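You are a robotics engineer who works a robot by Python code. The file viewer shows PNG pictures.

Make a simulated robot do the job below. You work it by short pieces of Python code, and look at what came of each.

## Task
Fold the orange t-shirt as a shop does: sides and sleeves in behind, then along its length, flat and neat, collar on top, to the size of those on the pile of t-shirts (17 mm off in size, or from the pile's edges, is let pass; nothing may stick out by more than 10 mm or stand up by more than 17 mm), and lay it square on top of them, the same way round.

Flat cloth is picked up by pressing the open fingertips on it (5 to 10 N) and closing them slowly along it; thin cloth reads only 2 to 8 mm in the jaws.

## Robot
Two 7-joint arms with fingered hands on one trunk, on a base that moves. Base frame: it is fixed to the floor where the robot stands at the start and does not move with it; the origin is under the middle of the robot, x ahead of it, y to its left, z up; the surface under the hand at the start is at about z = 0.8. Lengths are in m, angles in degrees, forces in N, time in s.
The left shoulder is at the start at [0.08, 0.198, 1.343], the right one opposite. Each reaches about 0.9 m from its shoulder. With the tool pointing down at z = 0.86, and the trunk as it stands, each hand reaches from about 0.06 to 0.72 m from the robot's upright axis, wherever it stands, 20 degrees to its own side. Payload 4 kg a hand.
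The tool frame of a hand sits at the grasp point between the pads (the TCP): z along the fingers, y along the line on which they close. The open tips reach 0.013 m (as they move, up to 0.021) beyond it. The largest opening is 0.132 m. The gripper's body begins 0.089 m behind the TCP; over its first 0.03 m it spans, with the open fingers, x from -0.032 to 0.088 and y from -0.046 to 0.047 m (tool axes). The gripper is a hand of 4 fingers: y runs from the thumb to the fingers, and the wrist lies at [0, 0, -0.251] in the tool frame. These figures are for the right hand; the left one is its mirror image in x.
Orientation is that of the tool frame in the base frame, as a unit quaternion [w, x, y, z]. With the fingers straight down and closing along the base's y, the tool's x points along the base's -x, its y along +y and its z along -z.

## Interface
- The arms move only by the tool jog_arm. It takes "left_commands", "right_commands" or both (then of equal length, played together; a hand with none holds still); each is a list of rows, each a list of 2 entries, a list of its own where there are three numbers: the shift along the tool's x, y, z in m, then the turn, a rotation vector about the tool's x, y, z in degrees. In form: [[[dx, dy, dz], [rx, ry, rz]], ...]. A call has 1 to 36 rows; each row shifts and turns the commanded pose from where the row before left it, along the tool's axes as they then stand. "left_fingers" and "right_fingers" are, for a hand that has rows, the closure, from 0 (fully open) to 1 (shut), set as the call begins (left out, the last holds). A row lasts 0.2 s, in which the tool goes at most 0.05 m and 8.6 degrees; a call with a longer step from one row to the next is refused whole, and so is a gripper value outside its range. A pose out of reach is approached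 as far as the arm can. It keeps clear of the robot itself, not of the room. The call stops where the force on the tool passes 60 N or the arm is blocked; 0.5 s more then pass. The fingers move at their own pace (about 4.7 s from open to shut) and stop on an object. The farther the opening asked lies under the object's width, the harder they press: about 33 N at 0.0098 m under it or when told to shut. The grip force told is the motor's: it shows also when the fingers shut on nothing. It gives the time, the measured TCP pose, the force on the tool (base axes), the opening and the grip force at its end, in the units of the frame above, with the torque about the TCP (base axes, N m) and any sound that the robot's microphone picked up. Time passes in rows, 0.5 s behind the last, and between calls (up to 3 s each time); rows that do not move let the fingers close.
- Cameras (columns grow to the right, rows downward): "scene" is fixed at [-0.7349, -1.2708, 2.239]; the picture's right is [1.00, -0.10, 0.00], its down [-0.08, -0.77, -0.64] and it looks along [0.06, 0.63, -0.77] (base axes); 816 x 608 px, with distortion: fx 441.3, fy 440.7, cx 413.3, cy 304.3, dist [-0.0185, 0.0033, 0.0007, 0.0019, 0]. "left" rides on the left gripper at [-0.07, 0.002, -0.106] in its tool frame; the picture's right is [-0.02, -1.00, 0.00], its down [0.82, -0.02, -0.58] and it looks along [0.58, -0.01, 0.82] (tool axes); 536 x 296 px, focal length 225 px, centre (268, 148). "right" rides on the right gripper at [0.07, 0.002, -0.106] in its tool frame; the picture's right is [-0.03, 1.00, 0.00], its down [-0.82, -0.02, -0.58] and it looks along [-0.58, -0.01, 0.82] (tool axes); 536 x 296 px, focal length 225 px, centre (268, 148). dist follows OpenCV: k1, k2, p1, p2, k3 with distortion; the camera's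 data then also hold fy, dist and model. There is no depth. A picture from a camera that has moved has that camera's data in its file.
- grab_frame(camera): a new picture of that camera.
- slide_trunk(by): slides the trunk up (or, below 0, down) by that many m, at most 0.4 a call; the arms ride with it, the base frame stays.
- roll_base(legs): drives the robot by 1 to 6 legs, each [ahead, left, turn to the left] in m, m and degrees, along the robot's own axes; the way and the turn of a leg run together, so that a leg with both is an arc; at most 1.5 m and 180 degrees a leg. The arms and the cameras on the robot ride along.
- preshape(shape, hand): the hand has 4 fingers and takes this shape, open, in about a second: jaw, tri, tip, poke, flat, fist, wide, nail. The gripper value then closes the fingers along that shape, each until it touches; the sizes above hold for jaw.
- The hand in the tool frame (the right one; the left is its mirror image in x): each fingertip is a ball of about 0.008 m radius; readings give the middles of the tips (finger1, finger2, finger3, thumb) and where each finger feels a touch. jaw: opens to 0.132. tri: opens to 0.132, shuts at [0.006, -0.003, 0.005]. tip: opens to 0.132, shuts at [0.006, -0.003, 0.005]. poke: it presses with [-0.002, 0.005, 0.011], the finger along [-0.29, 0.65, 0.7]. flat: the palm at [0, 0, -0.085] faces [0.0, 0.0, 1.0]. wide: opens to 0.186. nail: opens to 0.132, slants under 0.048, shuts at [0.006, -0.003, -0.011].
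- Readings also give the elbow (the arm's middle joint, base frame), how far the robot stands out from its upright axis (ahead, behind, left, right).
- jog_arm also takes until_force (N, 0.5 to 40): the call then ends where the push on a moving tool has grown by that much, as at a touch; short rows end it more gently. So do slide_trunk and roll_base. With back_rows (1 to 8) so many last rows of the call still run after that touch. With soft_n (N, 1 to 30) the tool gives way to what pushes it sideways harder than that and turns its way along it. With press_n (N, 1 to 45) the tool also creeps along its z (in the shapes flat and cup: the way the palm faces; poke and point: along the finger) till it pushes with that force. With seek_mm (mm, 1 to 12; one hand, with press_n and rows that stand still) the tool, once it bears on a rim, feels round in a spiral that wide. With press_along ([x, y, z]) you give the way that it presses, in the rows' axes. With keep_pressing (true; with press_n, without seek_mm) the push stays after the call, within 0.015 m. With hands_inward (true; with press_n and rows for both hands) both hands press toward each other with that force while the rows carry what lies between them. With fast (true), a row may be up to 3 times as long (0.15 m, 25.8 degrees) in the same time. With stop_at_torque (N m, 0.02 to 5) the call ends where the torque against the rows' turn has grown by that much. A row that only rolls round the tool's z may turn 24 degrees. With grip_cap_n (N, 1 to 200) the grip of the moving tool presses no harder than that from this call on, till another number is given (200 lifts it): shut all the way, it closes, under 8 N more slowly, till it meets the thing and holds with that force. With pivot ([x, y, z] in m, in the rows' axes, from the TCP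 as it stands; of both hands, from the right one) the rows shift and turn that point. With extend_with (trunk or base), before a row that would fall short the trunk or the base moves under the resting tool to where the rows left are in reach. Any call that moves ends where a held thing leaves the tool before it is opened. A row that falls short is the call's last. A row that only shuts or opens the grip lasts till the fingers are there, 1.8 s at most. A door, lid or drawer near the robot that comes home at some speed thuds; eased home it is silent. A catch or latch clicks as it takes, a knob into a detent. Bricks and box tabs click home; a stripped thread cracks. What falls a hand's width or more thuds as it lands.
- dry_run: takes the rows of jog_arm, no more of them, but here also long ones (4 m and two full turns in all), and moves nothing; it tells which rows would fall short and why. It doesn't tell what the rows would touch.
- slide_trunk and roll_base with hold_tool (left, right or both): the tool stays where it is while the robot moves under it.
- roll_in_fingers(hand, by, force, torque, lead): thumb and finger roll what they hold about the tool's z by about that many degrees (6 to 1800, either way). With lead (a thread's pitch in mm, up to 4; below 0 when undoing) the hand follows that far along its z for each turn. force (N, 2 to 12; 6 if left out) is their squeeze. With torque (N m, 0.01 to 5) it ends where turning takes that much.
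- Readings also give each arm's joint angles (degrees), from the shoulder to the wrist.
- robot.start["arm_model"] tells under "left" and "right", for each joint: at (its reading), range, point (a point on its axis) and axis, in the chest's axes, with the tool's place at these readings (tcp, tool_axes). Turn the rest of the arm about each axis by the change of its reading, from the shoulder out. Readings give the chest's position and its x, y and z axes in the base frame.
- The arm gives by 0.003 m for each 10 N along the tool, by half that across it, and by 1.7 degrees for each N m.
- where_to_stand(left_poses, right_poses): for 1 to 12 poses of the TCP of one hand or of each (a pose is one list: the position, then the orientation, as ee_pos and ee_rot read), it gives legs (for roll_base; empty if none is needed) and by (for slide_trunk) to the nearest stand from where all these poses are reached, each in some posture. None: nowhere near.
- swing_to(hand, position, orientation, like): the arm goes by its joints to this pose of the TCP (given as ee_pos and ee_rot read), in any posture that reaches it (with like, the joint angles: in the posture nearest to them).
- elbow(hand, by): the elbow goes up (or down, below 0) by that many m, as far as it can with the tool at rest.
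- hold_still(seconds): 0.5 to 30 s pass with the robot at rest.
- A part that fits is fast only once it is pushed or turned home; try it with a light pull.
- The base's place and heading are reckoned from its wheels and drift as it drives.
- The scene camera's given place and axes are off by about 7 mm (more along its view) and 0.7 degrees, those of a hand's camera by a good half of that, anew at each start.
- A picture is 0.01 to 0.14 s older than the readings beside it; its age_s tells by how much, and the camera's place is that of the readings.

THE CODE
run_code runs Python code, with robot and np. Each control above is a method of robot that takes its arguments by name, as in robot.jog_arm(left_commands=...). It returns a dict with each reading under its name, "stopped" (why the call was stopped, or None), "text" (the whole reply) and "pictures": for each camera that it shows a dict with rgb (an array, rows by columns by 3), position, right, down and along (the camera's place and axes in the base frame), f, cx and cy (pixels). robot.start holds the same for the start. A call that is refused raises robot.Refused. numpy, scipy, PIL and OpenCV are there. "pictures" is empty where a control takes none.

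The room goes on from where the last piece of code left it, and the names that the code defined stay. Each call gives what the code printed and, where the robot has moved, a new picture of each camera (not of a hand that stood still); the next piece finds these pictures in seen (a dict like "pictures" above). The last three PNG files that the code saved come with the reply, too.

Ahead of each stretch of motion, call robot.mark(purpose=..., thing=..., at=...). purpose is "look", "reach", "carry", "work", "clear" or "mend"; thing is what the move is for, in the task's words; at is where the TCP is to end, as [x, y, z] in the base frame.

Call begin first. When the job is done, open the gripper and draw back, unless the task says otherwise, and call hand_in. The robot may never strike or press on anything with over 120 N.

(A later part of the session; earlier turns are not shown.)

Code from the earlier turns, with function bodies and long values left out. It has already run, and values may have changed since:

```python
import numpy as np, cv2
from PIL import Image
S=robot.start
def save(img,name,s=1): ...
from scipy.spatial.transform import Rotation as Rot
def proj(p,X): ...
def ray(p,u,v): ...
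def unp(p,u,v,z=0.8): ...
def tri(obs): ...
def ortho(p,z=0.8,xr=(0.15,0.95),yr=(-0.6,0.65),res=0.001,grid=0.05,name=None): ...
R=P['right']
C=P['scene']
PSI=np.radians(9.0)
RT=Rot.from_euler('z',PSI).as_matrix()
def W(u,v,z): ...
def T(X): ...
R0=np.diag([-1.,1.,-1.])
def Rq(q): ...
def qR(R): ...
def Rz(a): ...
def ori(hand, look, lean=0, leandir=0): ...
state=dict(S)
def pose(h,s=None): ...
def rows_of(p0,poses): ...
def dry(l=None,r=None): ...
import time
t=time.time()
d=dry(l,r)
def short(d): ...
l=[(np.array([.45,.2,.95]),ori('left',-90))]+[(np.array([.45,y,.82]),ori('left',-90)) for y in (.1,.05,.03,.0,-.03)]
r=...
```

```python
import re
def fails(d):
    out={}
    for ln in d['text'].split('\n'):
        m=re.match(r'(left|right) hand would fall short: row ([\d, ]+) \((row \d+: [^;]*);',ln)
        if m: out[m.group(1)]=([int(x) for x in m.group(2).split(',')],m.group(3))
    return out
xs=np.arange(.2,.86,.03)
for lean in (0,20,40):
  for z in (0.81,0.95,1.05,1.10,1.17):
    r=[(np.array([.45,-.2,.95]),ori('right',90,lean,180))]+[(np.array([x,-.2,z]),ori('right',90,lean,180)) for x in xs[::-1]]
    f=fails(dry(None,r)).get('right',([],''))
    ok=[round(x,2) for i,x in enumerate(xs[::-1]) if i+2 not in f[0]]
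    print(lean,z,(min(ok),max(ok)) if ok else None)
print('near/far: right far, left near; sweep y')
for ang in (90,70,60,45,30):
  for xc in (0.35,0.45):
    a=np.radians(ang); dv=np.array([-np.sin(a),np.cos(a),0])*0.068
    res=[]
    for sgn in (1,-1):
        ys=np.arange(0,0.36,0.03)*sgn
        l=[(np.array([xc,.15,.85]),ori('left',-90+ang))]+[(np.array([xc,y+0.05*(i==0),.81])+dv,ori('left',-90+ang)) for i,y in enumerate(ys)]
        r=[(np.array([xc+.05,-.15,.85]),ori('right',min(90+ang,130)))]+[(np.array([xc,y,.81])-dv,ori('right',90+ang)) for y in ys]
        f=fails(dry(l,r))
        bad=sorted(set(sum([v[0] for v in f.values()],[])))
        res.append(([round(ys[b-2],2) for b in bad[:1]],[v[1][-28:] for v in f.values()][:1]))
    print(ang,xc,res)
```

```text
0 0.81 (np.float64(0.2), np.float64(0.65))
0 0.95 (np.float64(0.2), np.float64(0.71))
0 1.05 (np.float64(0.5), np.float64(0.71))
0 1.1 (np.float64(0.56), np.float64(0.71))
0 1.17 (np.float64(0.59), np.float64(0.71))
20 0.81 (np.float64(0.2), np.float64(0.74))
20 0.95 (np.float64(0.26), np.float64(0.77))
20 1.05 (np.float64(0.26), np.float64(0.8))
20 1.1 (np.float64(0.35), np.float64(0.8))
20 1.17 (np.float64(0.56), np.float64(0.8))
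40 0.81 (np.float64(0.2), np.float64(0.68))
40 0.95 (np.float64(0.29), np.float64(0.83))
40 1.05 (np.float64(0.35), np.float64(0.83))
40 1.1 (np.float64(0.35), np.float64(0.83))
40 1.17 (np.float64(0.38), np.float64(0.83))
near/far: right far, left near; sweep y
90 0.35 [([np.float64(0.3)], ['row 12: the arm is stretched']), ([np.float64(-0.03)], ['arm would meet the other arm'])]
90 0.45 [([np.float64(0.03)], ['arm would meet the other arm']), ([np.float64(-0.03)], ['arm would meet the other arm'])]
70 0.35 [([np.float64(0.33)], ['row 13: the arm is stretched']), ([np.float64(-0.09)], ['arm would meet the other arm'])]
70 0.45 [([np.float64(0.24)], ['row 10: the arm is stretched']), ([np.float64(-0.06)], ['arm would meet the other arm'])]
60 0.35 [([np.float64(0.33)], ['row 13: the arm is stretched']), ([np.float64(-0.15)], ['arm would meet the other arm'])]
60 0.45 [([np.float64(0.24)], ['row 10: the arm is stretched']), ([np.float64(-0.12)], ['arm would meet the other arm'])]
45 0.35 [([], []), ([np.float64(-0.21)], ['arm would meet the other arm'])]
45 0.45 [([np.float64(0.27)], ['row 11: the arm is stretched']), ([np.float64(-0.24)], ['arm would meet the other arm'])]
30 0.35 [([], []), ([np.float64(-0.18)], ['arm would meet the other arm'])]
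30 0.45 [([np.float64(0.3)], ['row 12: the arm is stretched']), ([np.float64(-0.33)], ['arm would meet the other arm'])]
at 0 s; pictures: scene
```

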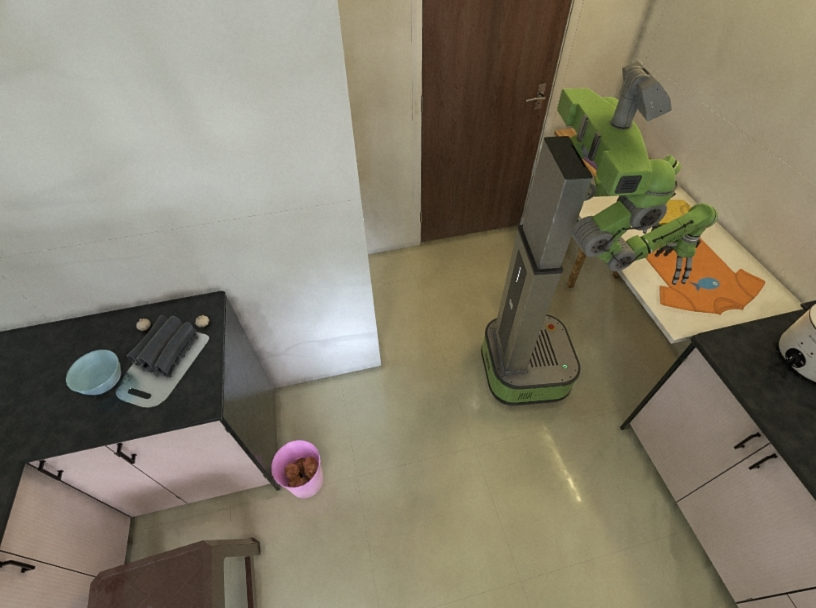

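```python
def az(a): return np.array([np.cos(np.radians(a)),np.sin(np.radians(a)),0.])
def toRobot(B,dz=0):
    Rb=Rz(B[2]); o=np.array([B[0],B[1],dz])
    return lambda pq:(Rb.T@(pq[0]-o),Rb.T@pq[1])
def v3(u,v,z=0): return np.array([u,v,z],float)
def plan12(al,c,lean=45):
    a=az(al);n=az(al-90);h=.0875;c=v3(*c)
    Lp=[];Rp=[]
    def add(pl,pr,A,ln,A2=None):
        Lp.append((pl,ori('left',A+180,ln,A+90)));Rp.append((pr,ori('right',A,ln,A+90)))
    add(v3(.705,.06,.9),v3(.705,-.31,.9),90,0)
    add(v3(.705,.06,.81),v3(.705,-.31,.81),90,0)
    m0=v3(.705,-.125,.81); mf=c+.01*a-h*n+v3(0,0,.815); mt=mf+.35*n+v3(0,0,.36)
    for s in (.25,.5,.75,1):
        A=90+(al-90)*s; m=m0+(mt-m0)*s
        add(m+.185*az(A),m-.185*az(A),A,40*s)
    for s in (.25,.5,.75,1):
        m=mt+(mf-mt)*s; add(m+.185*a,m-.185*a,al,40+(lean-40)*s)
    m=mf-.03*n+v3(0,0,.08); add(m+.185*a,m-.185*a,al,lean)
    gl=c+.195*a+.15*n+v3(0,0,.81); gr=c-.08*a+.23*n+v3(0,0,.81)
    add(gl+v3(0,0,.08),gr+v3(0,0,.08),al,0);add(gl,gr,al,0)
    add(gl-.065*n+v3(0,0,.065),gr-.14*n+v3(0,0,.14),al,20)
    add(gl-.13*n,gr-.29*n,al,lean)
    return Lp,Rp
for al,c,B in [(40,(.57,-.10),(.22,.11,-30)),(33,(.57,-.085),(.22,.14,-35)),(33,(.57,-.085),(.22,.16,-40)),(30,(.57,-.08),(.23,.16,-38))]:
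  for dz in (0,-.04,-.08):
    Lp,Rp=plan12(al,c); f=toRobot(B,dz)
    print(al,B,dz,fails(dry([f(x) for x in Lp],[f(x) for x in Rp])))
def plan3(al,c,lean=45):
    a=az(al);n=az(al-90);c=v3(*c);Lp=[];Rp=[]
    def add(m,ln):
        Lp.append((m-.062*n,ori('left',al-90,ln,al+180)));Rp.append((m+.062*n,ori('right',al+90,ln,al+180)))
    m0=c+.205*a+v3(0,0,.81)
    add(m0+v3(0,0,.08),0);add(m0,0)
    for s in np.linspace(0,1,9)[1:]:
        add(m0-.39*s*a+v3(0,0,.19*(1-abs(2*s-1))),lean*s)
    add(m0-.43*a+v3(0,0,.06),lean)
    return Lp,Rp
for al,c,B in [(40,(.57,-.10),(.12,-.28,25)),(33,(.57,-.085),(.11,-.25,22)),(33,(.57,-.085),(.13,-.15,10)),(30,(.57,-.08),(.12,-.2,18))]:
  for dz in (0,-.04,-.08,-.12):
    Lp,Rp=plan3(al,c); f=toRobot(B,dz)
    print(al,B,dz,fails(dry([f(x) for x in Lp],[f(x) for x in Rp])))
```

```text
40 (0.22, 0.11, -30) 0 {'left': ([9, 10, 11, 12, 15], 'row 9: joint 3, 5 at its end (1 is at the shoulder)')}
40 (0.22, 0.11, -30) -0.04 {'left': ([9, 10, 11, 12, 15], 'row 9: joint 5 at its end (1 is at the shoulder)')}
40 (0.22, 0.11, -30) -0.08 {'left': ([9, 10, 11, 12, 15], 'row 9: joint 4, 5 at its end (1 is at the shoulder)')}
33 (0.22, 0.14, -35) 0 {'left': ([9, 10, 11, 12, 15], 'row 9: joint 5 at its end (1 is at the shoulder)')}
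33 (0.22, 0.14, -35) -0.04 {'left': ([9, 10, 11, 12, 15], 'row 9: joint 5 at its end (1 is at the shoulder)')}
33 (0.22, 0.14, -35) -0.08 {'left': ([9, 10, 11, 12, 15], 'row 9: joint 5 at its end (1 is at the shoulder)')}
33 (0.22, 0.16, -40) 0 {'left': ([9, 10, 11, 12, 15], 'row 9: joint 3, 5 at its end (1 is at the shoulder)'), 'right': ([2], 'row 2: the arm is stretched')}
33 (0.22, 0.16, -40) -0.04 {'left': ([9, 10, 11, 12, 15], 'row 9: joint 3, 4, 5 at its end (1 is at the shoulder)'), 'right': ([2], 'row 2: the arm is stretched')}
33 (0.22, 0.16, -40) -0.08 {'left': ([9, 10, 11, 12, 15], 'row 9: joint 5 at its end (1 is at the shoulder)')}
30 (0.23, 0.16, -38) 0 {'left': ([9, 10, 11, 12, 15], 'row 9: joint 5 at its end (1 is at the shoulder)'), 'right': ([2], 'row 2: the arm is stretched')}
30 (0.23, 0.16, -38) -0.04 {'left': ([9, 10, 11, 12, 15], 'row 9: joint 5 at its end (1 is at the shoulder)')}
30 (0.23, 0.16, -38) -0.08 {'left': ([9, 10, 11, 12, 15], 'row 9: joint 5 at its end (1 is at the shoulder)')}
40 (0.12, -0.28, 25) 0 {'left': ([2], 'row 2: the arm is stretched'), 'right': ([1, 2, 3, 10, 11], 'row 1: the arm is stretched')}
40 (0.12, -0.28, 25) -0.04 {'right': ([1, 2, 10, 11], 'row 1: the arm is stretched')}
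40 (0.12, -0.28, 25) -0.08 {'right': ([2, 11], 'row 2: the arm is stretched')}
40 (0.12, -0.28, 25) -0.12 {'right': ([2, 11], 'row 2: the arm is stretched')}
33 (0.11, -0.25, 22) 0 {'left': ([2], 'row 2: the arm is stretched'), 'right': ([1, 2, 3], 'row 1: the arm is stretched')}
33 (0.11, -0.25, 22) -0.04 {'left': ([2], 'row 2: the arm is stretched'), 'right': ([1, 2], 'row 1: the arm is stretched')}
33 (0.11, -0.25, 22) -0.08 {'right': ([1, 2], 'row 1: the arm is stretched')}
33 (0.11, -0.25, 22) -0.12 {'right': ([2, 11], 'row 2: the arm is stretched')}
33 (0.13, -0.15, 10) 0 {'right': ([2, 9, 10, 11], 'row 2: the arm is stretched')}
33 (0.13, -0.15, 10) -0.04 {'right': ([2, 9, 10, 11], 'row 2: the arm is stretched')}
33 (0.13, -0.15, 10) -0.08 {'right': ([9, 10, 11], 'row 9: joint 4, 5 at its end (1 is at the shoulder)')}
33 (0.13, -0.15, 10) -0.12 {'left': ([6], 'row 6: joint 3, 6 at its end (1 is at the shoulder)'), 'right': ([10, 11], 'row 10: joint 4, 5 at its end (1 is at the shoulder)')}
30 (0.12, -0.2, 18) 0 {'right': ([2], 'row 2: the arm is stretched')}
30 (0.12, -0.2, 18) -0.04 {'right': ([2], 'row 2: the arm is stretched')}
30 (0.12, -0.2, 18) -0.08 {'right': ([11], 'row 11: joint 2, 4 at its end (1 is at the shoulder)')}
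30 (0.12, -0.2, 18) -0.12 {'right': ([11], 'row 11: joint 2, 4 at its end (1 is at the shoulder)')}
at 0 s; pictures: scene
```

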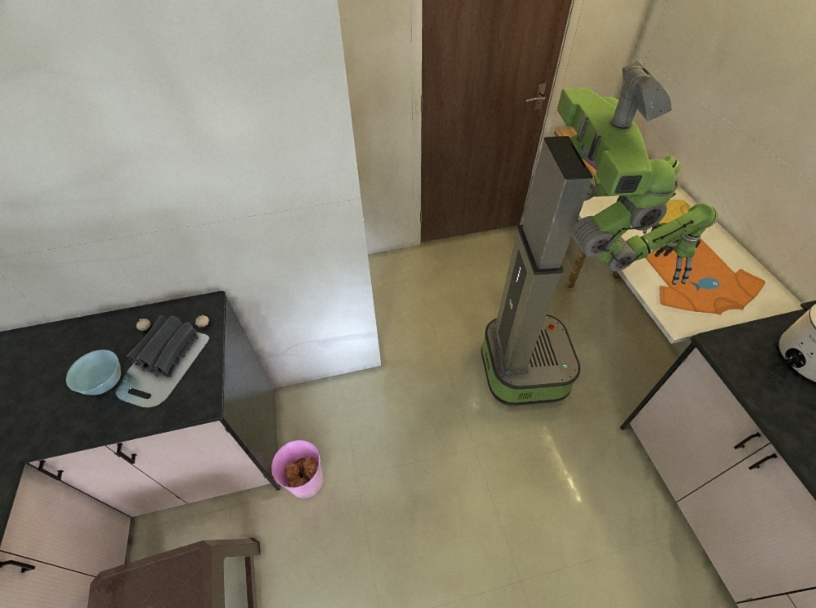

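```python
for al,c,B in [(40,(.57,-.10),(.22,.11,-30)),(35,(.57,-.09),(.23,.13,-40)),(33,(.57,-.085),(.24,.16,-45)),(30,(.57,-.08),(.24,.16,-40))]:
 for lean in (20,30):
  for dz in (0,-.06):
    def plan12b(al,c,lean):
        Lp,Rp=plan12(al,c,lean)
        for i,ln in zip((6,7,8,9,10),(max(lean,35),max(lean,28),lean,lean,lean)):
            Lp[i]=(Lp[i][0],ori('left',al+180,ln,al+90));Rp[i]=(Rp[i][0],ori('right',al,ln,al+90))
        return Lp,Rp
    Lp,Rp=plan12b(al,c,lean); f=toRobot(B,dz)
    print(al,B,lean,dz,fails(dry([f(x) for x in Lp],[f(x) for x in Rp])))
for al,c,B in [(40,(.57,-.10),(.17,-.22,25)),(35,(.57,-.09),(.16,-.2,22)),(35,(.57,-.09),(.2,-.1,10)),(30,(.57,-.08),(.17,-.18,18))]:
 for lean in (20,30):
  for dz in (0,-.06):
    Lp,Rp=plan3(al,c,lean); f=toRobot(B,dz)
    print(al,B,lean,dz,fails(dry([f(x) for x in Lp],[f(x) for x in Rp])))
```

```text
40 (0.22, 0.11, -30) 20 0 {}
40 (0.22, 0.11, -30) 20 -0.06 {}
40 (0.22, 0.11, -30) 30 0 {'left': ([10, 11, 15], 'row 10: joint 5 at its end (1 is at the shoulder)')}
40 (0.22, 0.11, -30) 30 -0.06 {}
35 (0.23, 0.13, -40) 20 0 {'right': ([2], 'row 2: the arm is stretched')}
35 (0.23, 0.13, -40) 20 -0.06 {}
35 (0.23, 0.13, -40) 30 0 {'left': ([10, 11, 15], 'row 10: joint 5 at its end (1 is at the shoulder)'), 'right': ([2], 'row 2: the arm is stretched')}
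35 (0.23, 0.13, -40) 30 -0.06 {'left': ([10], 'row 10: joint 5 at its end (1 is at the shoulder)')}
33 (0.24, 0.16, -45) 20 0 {'right': ([2], 'row 2: the arm is stretched')}
33 (0.24, 0.16, -45) 20 -0.06 {'right': ([2], 'row 2: the arm is stretched')}
33 (0.24, 0.16, -45) 30 0 {'left': ([10, 11, 15], 'row 10: joint 3, 5 at its end (1 is at the shoulder)'), 'right': ([2], 'row 2: the arm is stretched')}
33 (0.24, 0.16, -45) 30 -0.06 {'left': ([10, 11], 'row 10: joint 5 at its end (1 is at the shoulder)'), 'right': ([2], 'row 2: the arm is stretched')}
30 (0.24, 0.16, -40) 20 0 {'right': ([2], 'row 2: the arm is stretched')}
30 (0.24, 0.16, -40) 20 -0.06 {}
30 (0.24, 0.16, -40) 30 0 {'left': ([10, 11, 15], 'row 10: joint 3, 5 at its end (1 is at the shoulder)'), 'right': ([2], 'row 2: the arm is stretched')}
30 (0.24, 0.16, -40) 30 -0.06 {}
40 (0.17, -0.22, 25) 20 0 {}
40 (0.17, -0.22, 25) 20 -0.06 {'left': ([6], 'row 6: joint 3, 6 at its end (1 is at the shoulder)'), 'right': ([11], 'row 11: joint 2, 4 at its end (1 is at the shoulder)')}
40 (0.17, -0.22, 25) 30 0 {'right': ([10, 11], 'row 10: joint 4, 5 at its end (1 is at the shoulder)')}
40 (0.17, -0.22, 25) 30 -0.06 {'right': ([10, 11], 'row 10: joint 4, 5 at its end (1 is at the shoulder)')}
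35 (0.16, -0.2, 22) 20 0 {}
35 (0.16, -0.2, 22) 20 -0.06 {'right': ([11], 'row 11: joint 2, 4 at its end (1 is at the shoulder)')}
35 (0.16, -0.2, 22) 30 0 {}
35 (0.16, -0.2, 22) 30 -0.06 {'right': ([11], 'row 11: joint 2, 4 at its end (1 is at the shoulder)')}
35 (0.2, -0.1, 10) 20 0 {'left': ([11], 'row 11: the arm would meet the other arm'), 'right': ([10, 11], "row 10: the arm would meet the robot's body")}
35 (0.2, -0.1, 10) 20 -0.06 {'left': ([6, 7, 10, 11], 'row 6: joint 3, 6 at its end (1 is at the shoulder)'), 'right': ([6, 10, 11], 'row 6: joint 3, 6 at its end (1 is at the shoulder)')}
35 (0.2, -0.1, 10) 30 0 {'left': ([10, 11], 'row 10: the arm would meet the other arm'), 'right': ([9, 10, 11], 'row 9: joint 4, 5 at its end (1 is at the shoulder)')}
35 (0.2, -0.1, 10) 30 -0.06 {'left': ([6, 10, 11], 'row 6: joint 3, 6 at its end (1 is at the shoulder)'), 'right': ([9, 10, 11], "row 9: the arm would meet the robot's body")}
30 (0.17, -0.18, 18) 20 0 {}
30 (0.17, -0.18, 18) 20 -0.06 {'left': ([6], 'row 6: joint 3, 6 at its end (1 is at the shoulder)'), 'right': ([11], 'row 11: joint 2, 4 at its end (1 is at the shoulder)')}
30 (0.17, -0.18, 18) 30 0 {}
30 (0.17, -0.18, 18) 30 -0.06 {'right': ([11], 'row 11: joint 2, 4 at its end (1 is at the shoulder)')}
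at 0 s; pictures: scene
```

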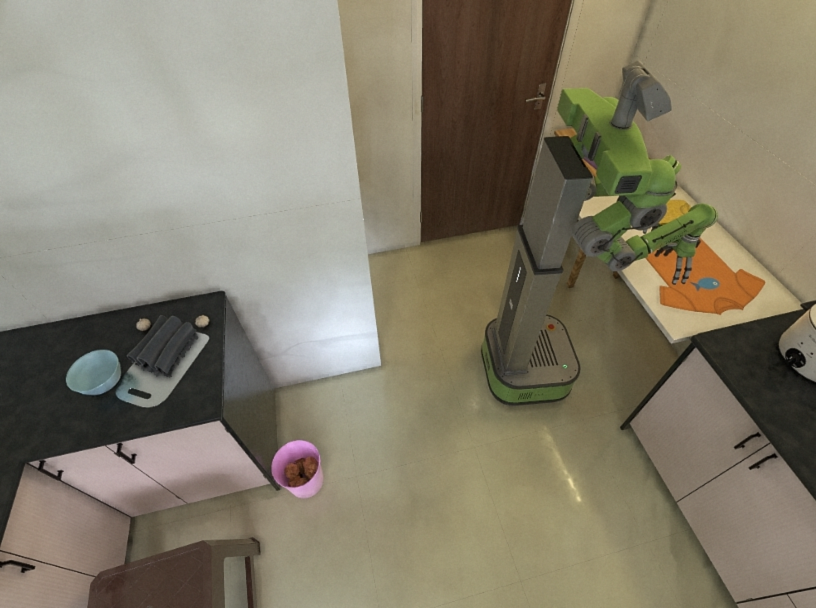

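```python
def upd(r,show=True):
    for k,v in r.items():
        if k not in('pictures','text'): state[k]=v
    if show:
        print('t',r.get('t'),'stopped:',r['stopped'],'base',r.get('robot x, y, heading'),'trunk',r.get('trunk travel left (down, up)'))
        for h in('left','right'):
            if h+'_ee_pos' in r: print(' ',h,'uvz',T(r[h+'_ee_pos']).round(4),'F',r.get(h+'_ft_force'),'w',r.get(h+'_width'),'grip',r.get(h+'_finger_force'),'J',r.get(h+'_joint angles'))
    return r
def leg_to(u,v,hd):
    x,y,h=state['robot x, y, heading']; tgt=W(u,v,0); dh=hd+9-h
    d=Rz(-(h+dh/2))@(tgt-v3(x,y)); s=np.sinc(np.radians(dh/2)/np.pi)
    return [float(d[0]/s),float(d[1]/s),float(dh)]
lg=leg_to(.22,.11,-31);print(lg)
robot.mark(purpose='reach',thing='orange t-shirt',at=W(.705,-.31,.81).tolist())
r=upd(robot.roll_base(legs=[lg]));print(r['text'])
```

```text
[0.16789548537639118, 0.17814616524661359, -22.0]
t 2.4 stopped: None base [0.1993, 0.1513, -22.2] trunk [-0.753, 0.087]
  left uvz [0.6028 0.0411 0.9984] F [-0.3, -0.9, 1.1] w 0.1318 grip 0.1 J [-13.0, -53.0, 95.2, 75.3, 107.9, 161.7, -148.9]
  right uvz [ 0.4455 -0.199   0.9991] F [0.5, 0.5, 0.6] w 0.1318 grip 0.0 J [-8.7, -56.2, 94.1, 80.1, 105.8, 163.9, 24.5]
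t: 2.4
left_ee_pos: [0.5889, 0.1349, 0.9984]
left_ee_rot: [-0.002, 0.191, 0.982, -0.001]
left_ft_force: [-0.3, -0.9, 1.1]
left_ft_torque: [0.04, -0.08, -0.09]
left_width: 0.1318
left_finger_force: 0.1
left_shape: jaw
left_fingertips: [[-0.0179, 0.0743, 0.0049], [0.0181, 0.0742, 0.006], [0.0178, -0.0745, 0.0057], [-0.0183, -0.0733, 0.004]]
left_joint angles: [-13.0, -53.0, 95.2, 75.3, 107.9, 161.7, -148.9]
left_elbow: [0.352, 0.301, 1.142]
right_ee_pos: [0.4712, -0.1269, 0.9991]
right_ee_rot: [-0.001, 0.193, 0.981, 0.0]
right_ft_force: [0.5, 0.5, 0.6]
right_ft_torque: [-0.12, 0.23, -0.03]
right_width: 0.1318
right_finger_force: 0.0
right_shape: jaw
right_fingertips: [[0.0186, 0.0738, 0.0048], [-0.0182, 0.0739, 0.0048], [-0.0185, -0.0744, 0.0052], [0.0184, -0.0737, 0.005]]
right_joint angles: [-8.7, -56.2, 94.1, 80.1, 105.8, 163.9, 24.5]
right_elbow: [0.191, -0.06, 1.139]
trunk travel left (down, up): [-0.753, 0.087]
robot x, y, heading: [0.1993, 0.1513, -22.2]
stands out: [0.46, 0.28, 0.29, 0.28]
chest position: [0.202, 0.1516, 1.343]
chest axes: [[0.9255, -0.3788, -0.002], [0.3788, 0.9255, -0.001], [0.0023, 0.0001, 1.0]]
at 2 s; pictures: scene, right, left
```

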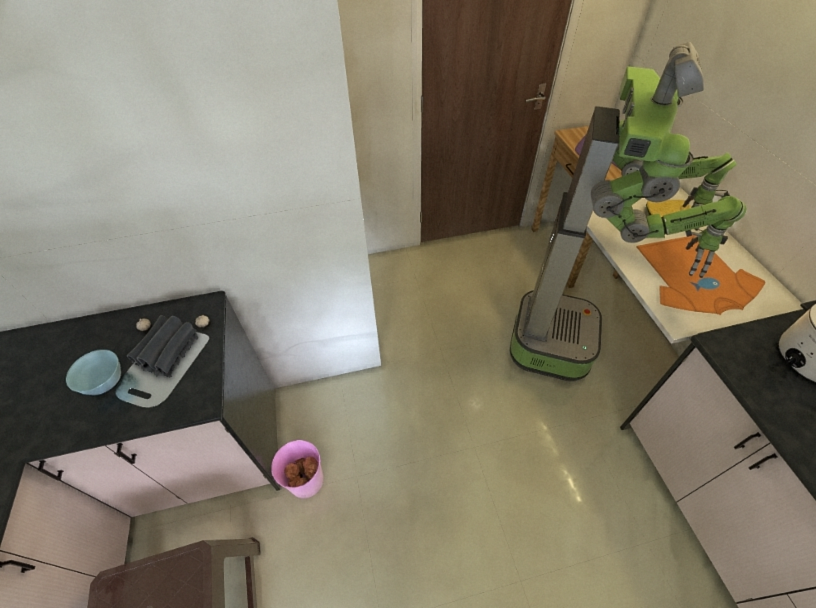

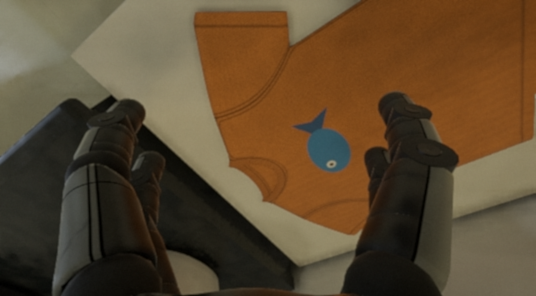

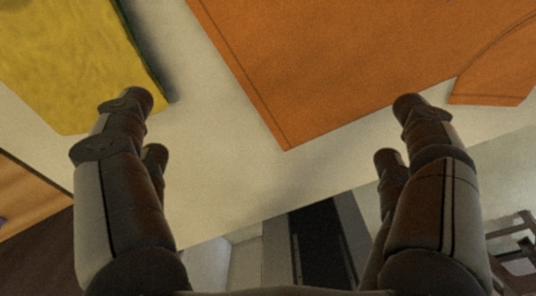

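```python
P1=dict(seen)
def orthoT(p,z=0.8,ur=(0.28,0.98),vr=(-0.45,0.52),res=0.00075,grid=0.05,name=None,gain=1.0,marks=None):
    us=np.arange(ur[1],ur[0],-res); vs=np.arange(vr[1],vr[0],-res)
    UU,VV=np.meshgrid(us,vs,indexing='ij')
    X=np.stack([UU,VV,np.full_like(UU,z)],-1)@RT.T
    uv=proj(p,X).astype(np.float32)
    im=cv2.remap(p['rgb'],uv[...,0]-0.5,uv[...,1]-0.5,cv2.INTER_CUBIC)
    im=np.ascontiguousarray(np.clip(im.astype(float)*gain,0,255).astype(np.uint8))
    if grid:
        ov=im.copy()
        for x in np.arange(np.ceil(ur[0]/grid)*grid,ur[1],grid):
            r=int(round((ur[1]-x)/res)); cv2.line(ov,(0,r),(im.shape[1],r),(0,255,255),1)
            for q in(im,ov): cv2.putText(q,'%.2f'%x,(2,r-2),0,0.45,(255,0,0),1)
        for y in np.arange(np.ceil(vr[0]/grid)*grid,vr[1],grid):
            c=int(round((vr[1]-y)/res)); cv2.line(ov,(c,0),(c,im.shape[0]),(0,255,255),1)
            for q in(im,ov): cv2.putText(q,'%.2f'%y,(c+2,12),0,0.45,(255,0,0),1)
        im=cv2.addWeighted(im,0.75,ov,0.25,0)
    for poly in (marks or []):
        pts=np.array([[(vr[1]-q[1])/res,(ur[1]-q[0])/res] for q in poly]).round().astype(np.int32)
        if len(pts)==1: cv2.circle(im,tuple(int(x) for x in pts[0]),4,(255,0,255),1)
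        else: cv2.polylines(im,[pts],True,(255,0,255),1)
    if name: Image.fromarray(im).save(name)
    return im
orthoT(P1['right'],name='a.png',gain=1.3);orthoT(P1['left'],name='b.png',gain=1.3)
save(np.clip(P1['left']['rgb']*1.3,0,255).astype(np.uint8),'c.png',3)
```

```text
at 2 s; pictures: a.png, b.png, c.png
```

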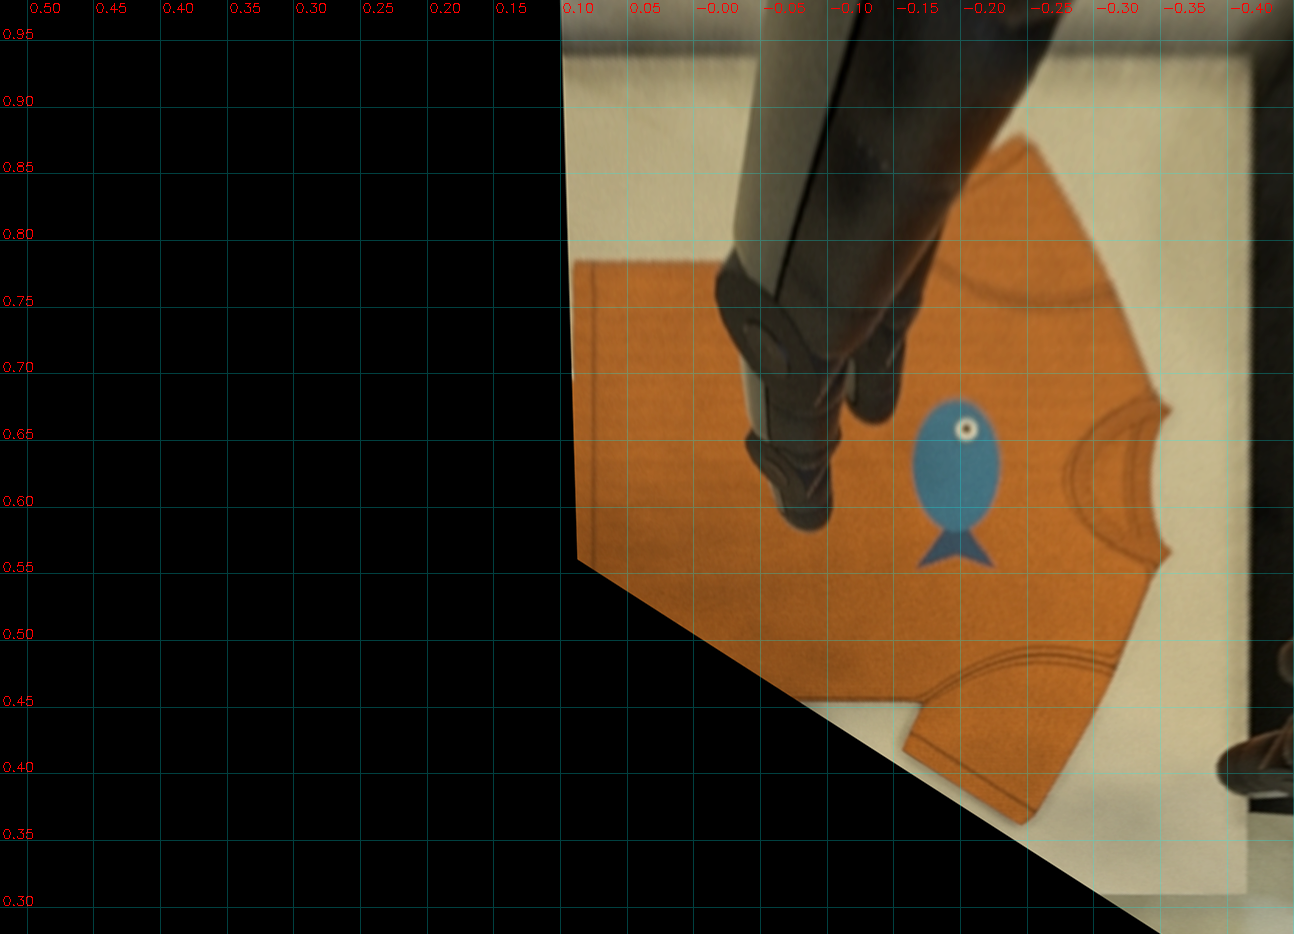

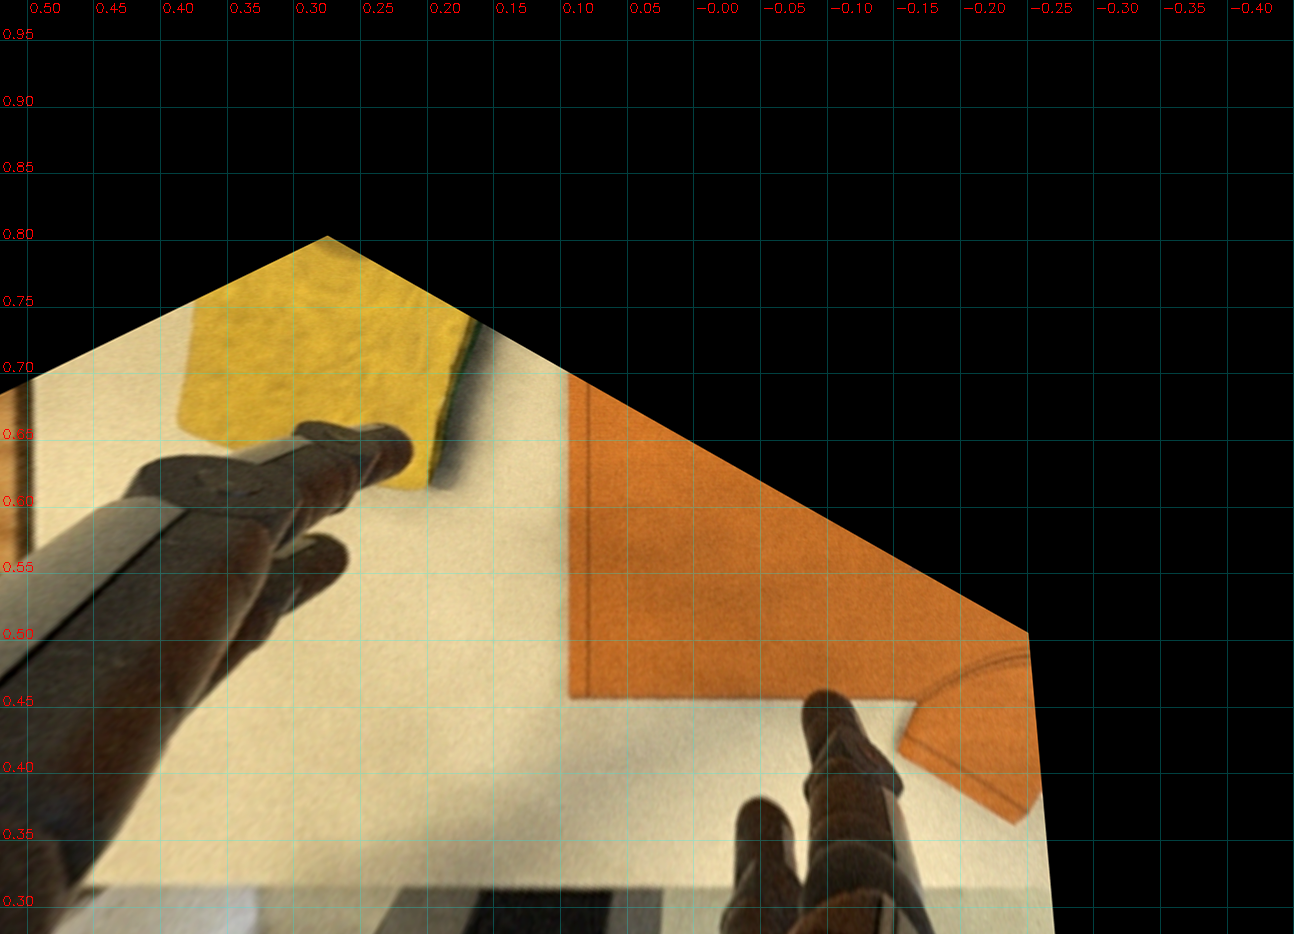

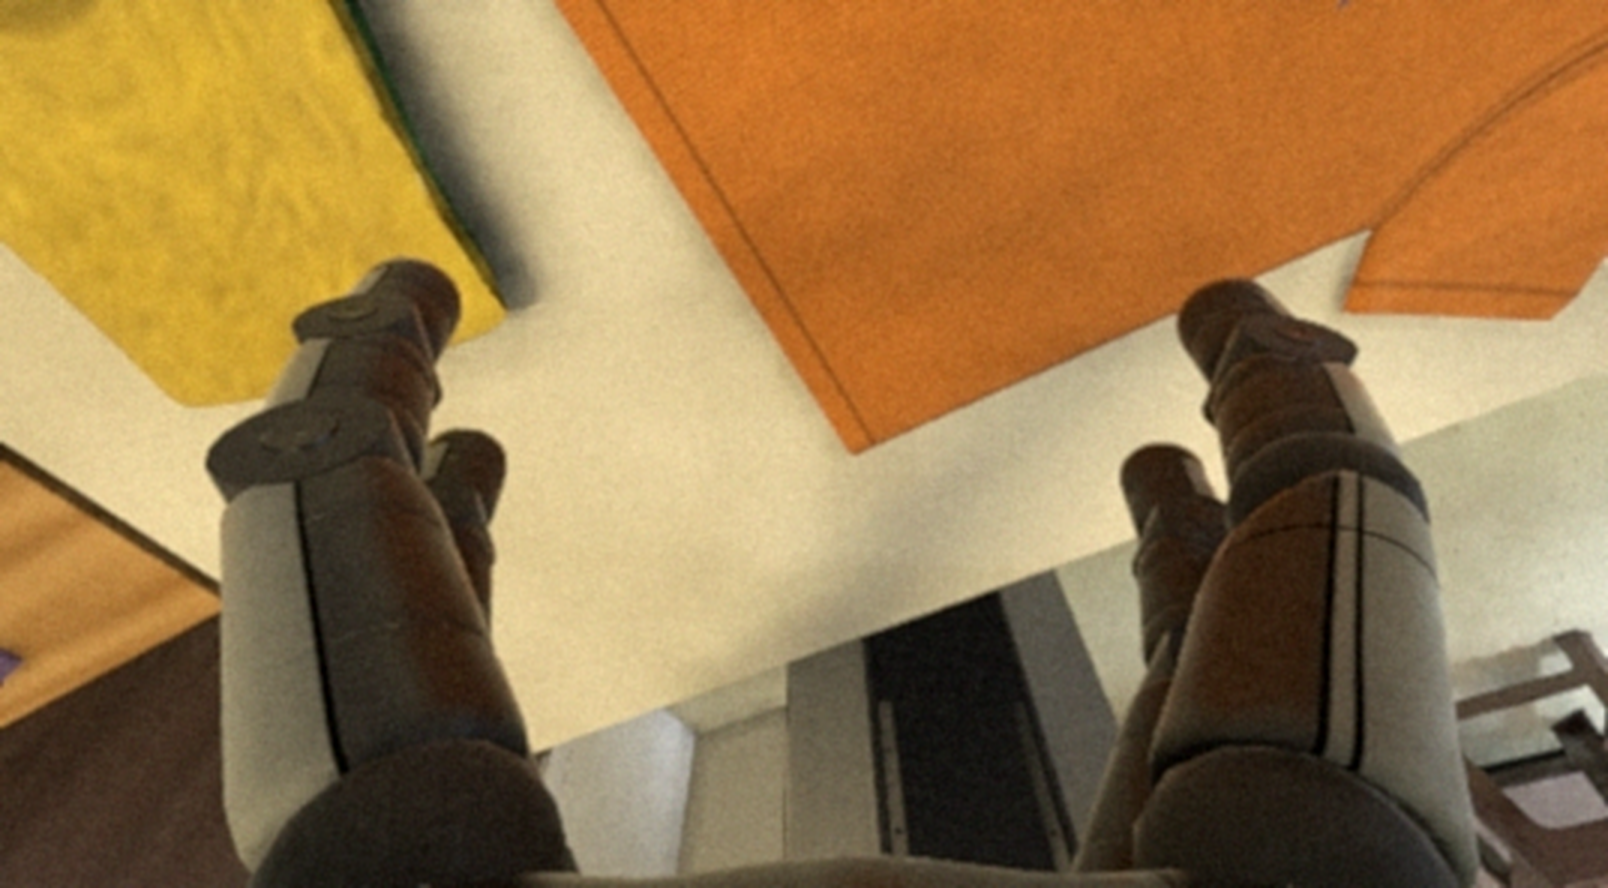

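```python
print(tri([(R,1548/3,566/3),(P1['left'],505/3,320/3)]))
X,_=tri([(R,1548/3,566/3),(P1['left'],505/3,320/3)]);print(T(X))
ims=[]
for z in (0.82,0.835,0.85):
    kw=dict(z=z,ur=(.56,.92),vr=(.1,.44),res=.0007,gain=1.3)
    ims.append(np.vstack([orthoT(R,**kw),orthoT(P1['left'],**kw)]))
Image.fromarray(np.hstack(ims)).save('a.png')
save(P1['scene']['rgb'][170:260,620:730],'b.png',9)
```

```text
(array([0.58371805, 0.2761032 , 0.82675799]), [array([3.5, 0.1]), array([ 1.5, -2.7])])
[0.61972356 0.18139029 0.82675799]
at 2 s; pictures: a.png, b.png
```

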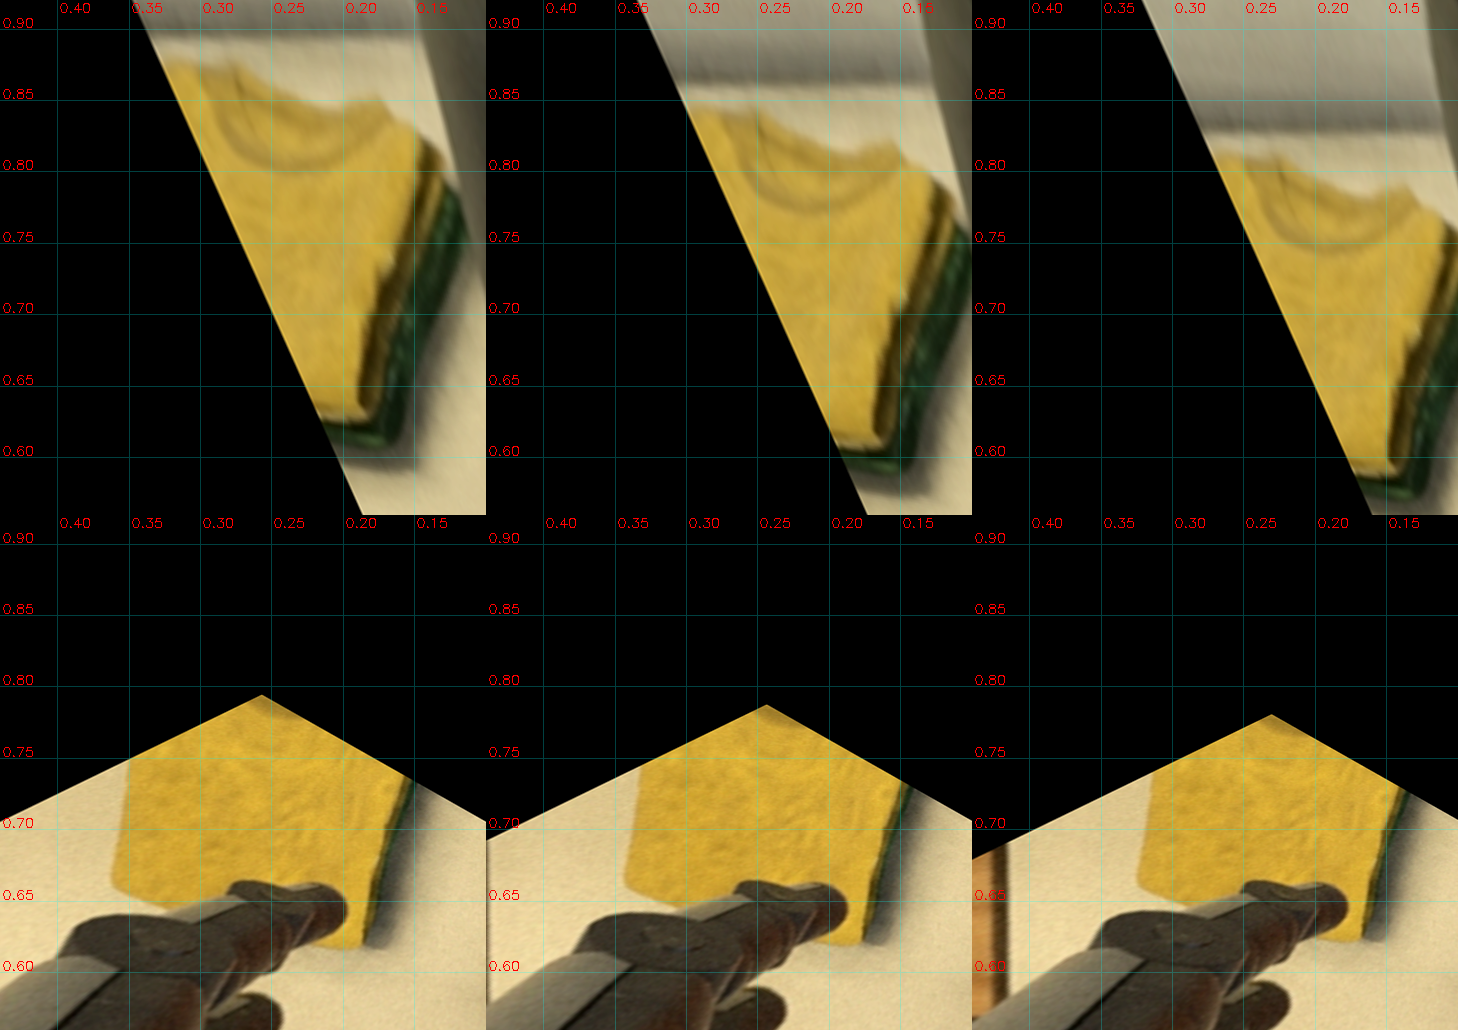

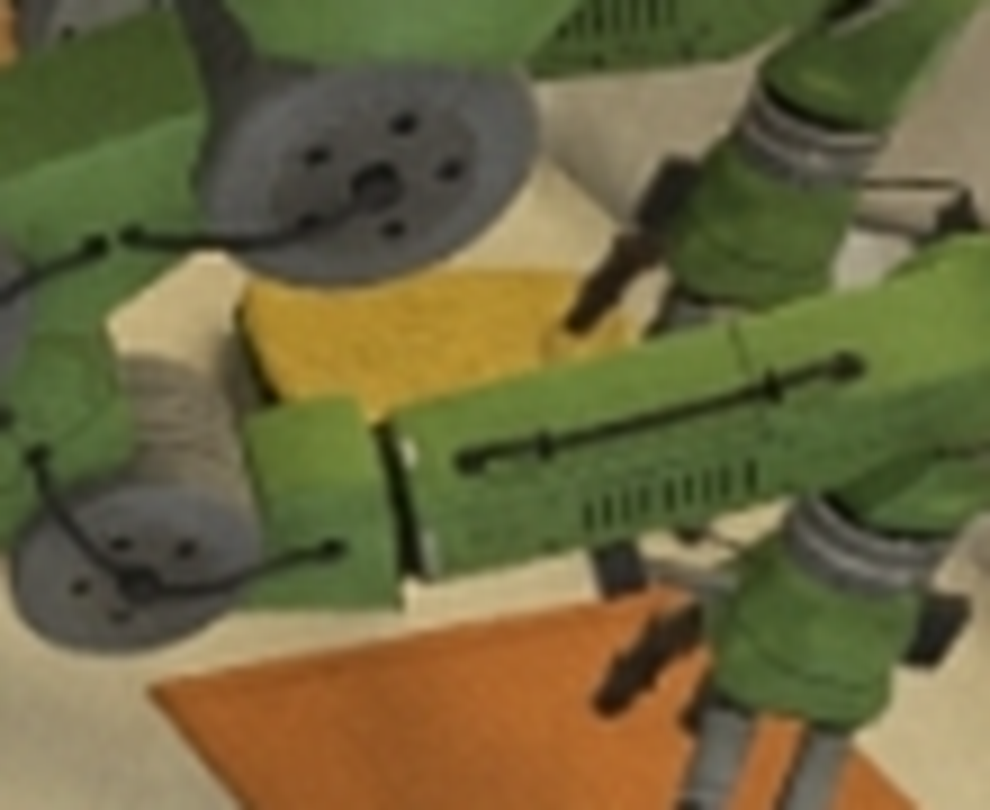

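```python
from scipy.spatial.transform import Slerp
from scipy.interpolate import PchipInterpolator
def oriT(h,look,lean=0,ld=0): return RT@ori(h,look,lean,ld)
def PT(h,p,look,lean=0,ld=0): return (RT@np.asarray(p,float),oriT(h,look,lean,ld))
def interp(keys,n,ts=None,ease=0.5):
    # keys: poses incl. start; returns n poses after the start
    ts=np.linspace(0,1,len(keys)) if ts is None else np.asarray(ts,float)
    s=np.linspace(0,1,n+1)[1:]; s=(1-ease)*s+ease*(0.5-0.5*np.cos(np.pi*s))
    pos=np.array([k[0] for k in keys])
    pp=PchipInterpolator(ts,pos)(s) if len(keys)>2 else pos[0]+np.outer(s,pos[1]-pos[0])
    rr=Slerp(ts,Rot.from_matrix([k[1] for k in keys]))(np.clip(s,0,1)).as_matrix()
    return list(zip(pp,rr))
def go(l=None,r=None,check=True,show=True,**kw):
    a={}
    if l: a['left_commands']=rows_of(pose('left'),l)
    if r: a['right_commands']=rows_of(pose('right'),r)
    for k,v in a.items():
        m=np.linalg.norm(np.array(v),axis=2).max(0)
        assert m[0]<=0.05 and m[1]<=8.6,(k,m)
    if check:
        d=robot.dry_run(**a)
        if fails(d): print(short(d)); raise RuntimeError('dry run fails')
    return upd(robot.jog_arm(**a,**kw),show)
def clo(w): return 1-w/0.132
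UF=.710
gl=v3(UF,.063,.885); gr=v3(UF,-.298,.885)
l=interp([pose('left'),PT('left',gl,270)],18,ease=.4)
r=interp([pose('right'),PT('right',gr,90)],18,ease=.4)
robot.mark(purpose='reach',thing='orange t-shirt',at=W(UF,-.298,.81).tolist())
res=go(l,r,left_fingers=clo(.042),right_fingers=clo(.042))
print(res['left_fingertips'],res['right_fingertips'])
```

```text
t 6.9 stopped: None base [0.1992, 0.1512, -22.2] trunk [-0.753, 0.087]
  left uvz [0.7079 0.063  0.8859] F [-1.4, -0.2, -0.1] w 0.0421 grip 0.0 J [1.2, -20.0, 53.4, 77.7, 122.8, 144.2, -27.1]
  right uvz [ 0.7085 -0.2978  0.8862] F [-0.5, -0.2, -0.1] w 0.0416 grip 0.1 J [-9.7, 29.2, 41.8, 19.5, 144.7, 109.7, -56.6]
[[-0.0183, 0.0292, 0.0055], [0.0179, 0.0286, 0.0055], [0.0177, -0.0286, 0.0047], [-0.0184, -0.029, 0.0059]] [[0.0183, 0.0292, 0.0049], [-0.0179, 0.0285, 0.0053], [-0.0173, -0.0282, 0.0054], [0.0179, -0.0285, 0.0051]]
at 7 s; pictures: scene, right, left
```

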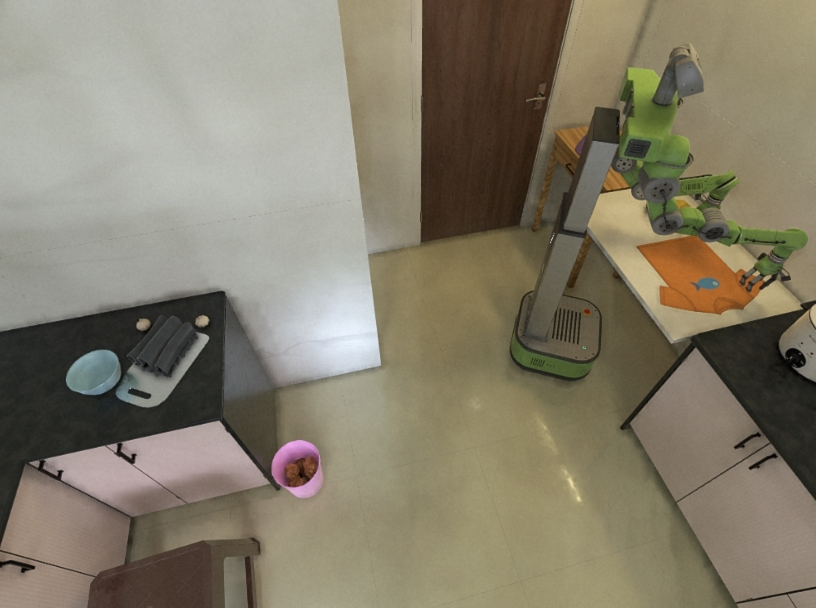

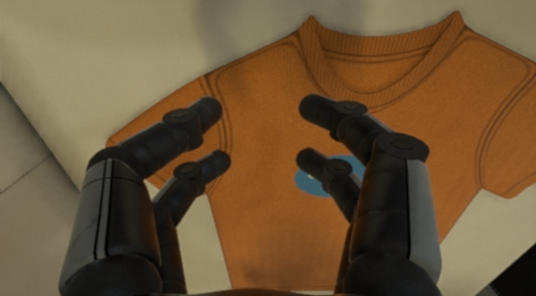

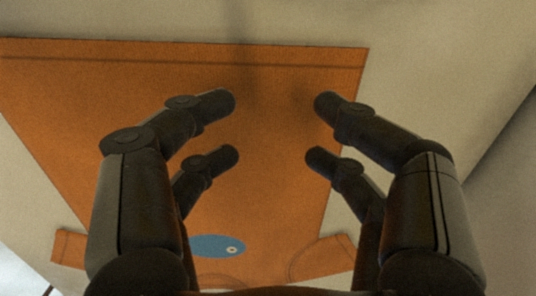

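```python
P2=dict(seen)
def tips(c,A,w=.029):
    a=az(A);n=az(A-90)
    return [[(v3(c[0],c[1])+sa*.018*a+sn*w*n)[:2]] for sa in(-1,1) for sn in(-1,1)]
a=orthoT(P2['right'],z=.802,ur=(.5,.9),vr=(-.4,-.15),res=.0005,gain=1.3,marks=tips(gr,90))
b=orthoT(P2['left'],z=.802,ur=(.5,.9),vr=(-.1,.15),res=.0005,gain=1.3,marks=tips(gl,90))
Image.fromarray(np.hstack([b,a])).save('a.png')
```

```text
at 7 s; pictures: a.png
```

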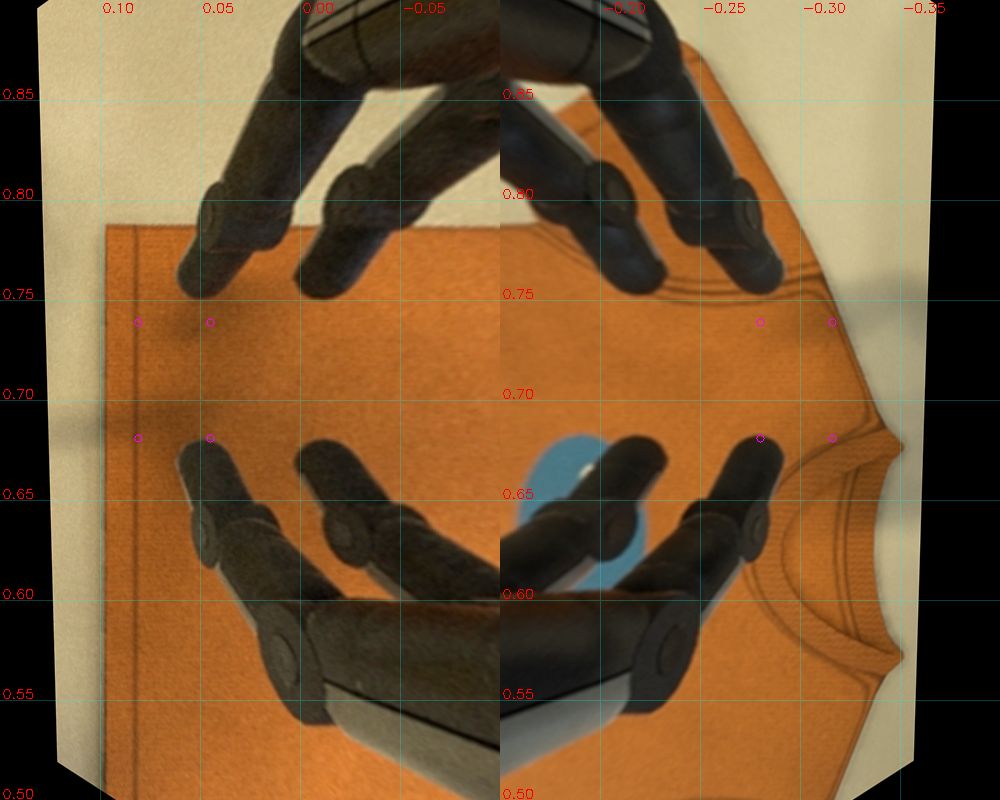

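```python
def big(p,name,s=3,g=1.4): save(np.clip(p['rgb']*g,0,255).astype(np.uint8),name,s)
big(P2['right'],'a.png');big(P2['left'],'b.png');big(P1['right'],'c.png')
for h in('left','right'):
    p,Rm=pose(h);c=P2[h]
    print(h,Rm.T@(c['position']-p),[ (Rm.T@c[k]).round(4) for k in('right','down','along')])
    print([ (proj(c,p+Rm@np.array(t))*3).round(0) for t in state[h+'_fingertips']])
```

```text
left [-0.06998181  0.00066031 -0.1056    ] [array([-2.530e-02, -9.997e-01, -9.000e-04]), array([ 0.8168, -0.0201, -0.5766]), array([ 0.5764, -0.0154,  0.8171])]
[array([635., 318.]), array([659., 478.]), array([933., 485.]), array([961., 324.])]
right [ 0.07140588  0.0006843  -0.10588693] [array([-2.610e-02,  9.997e-01,  9.000e-04]), array([-0.8152, -0.0207, -0.5788]), array([-0.5786, -0.0159,  0.8154])]
[array([972., 324.]), array([948., 481.]), array([678., 484.]), array([650., 333.])]
at 7 s; pictures: a.png, b.png, c.png
```

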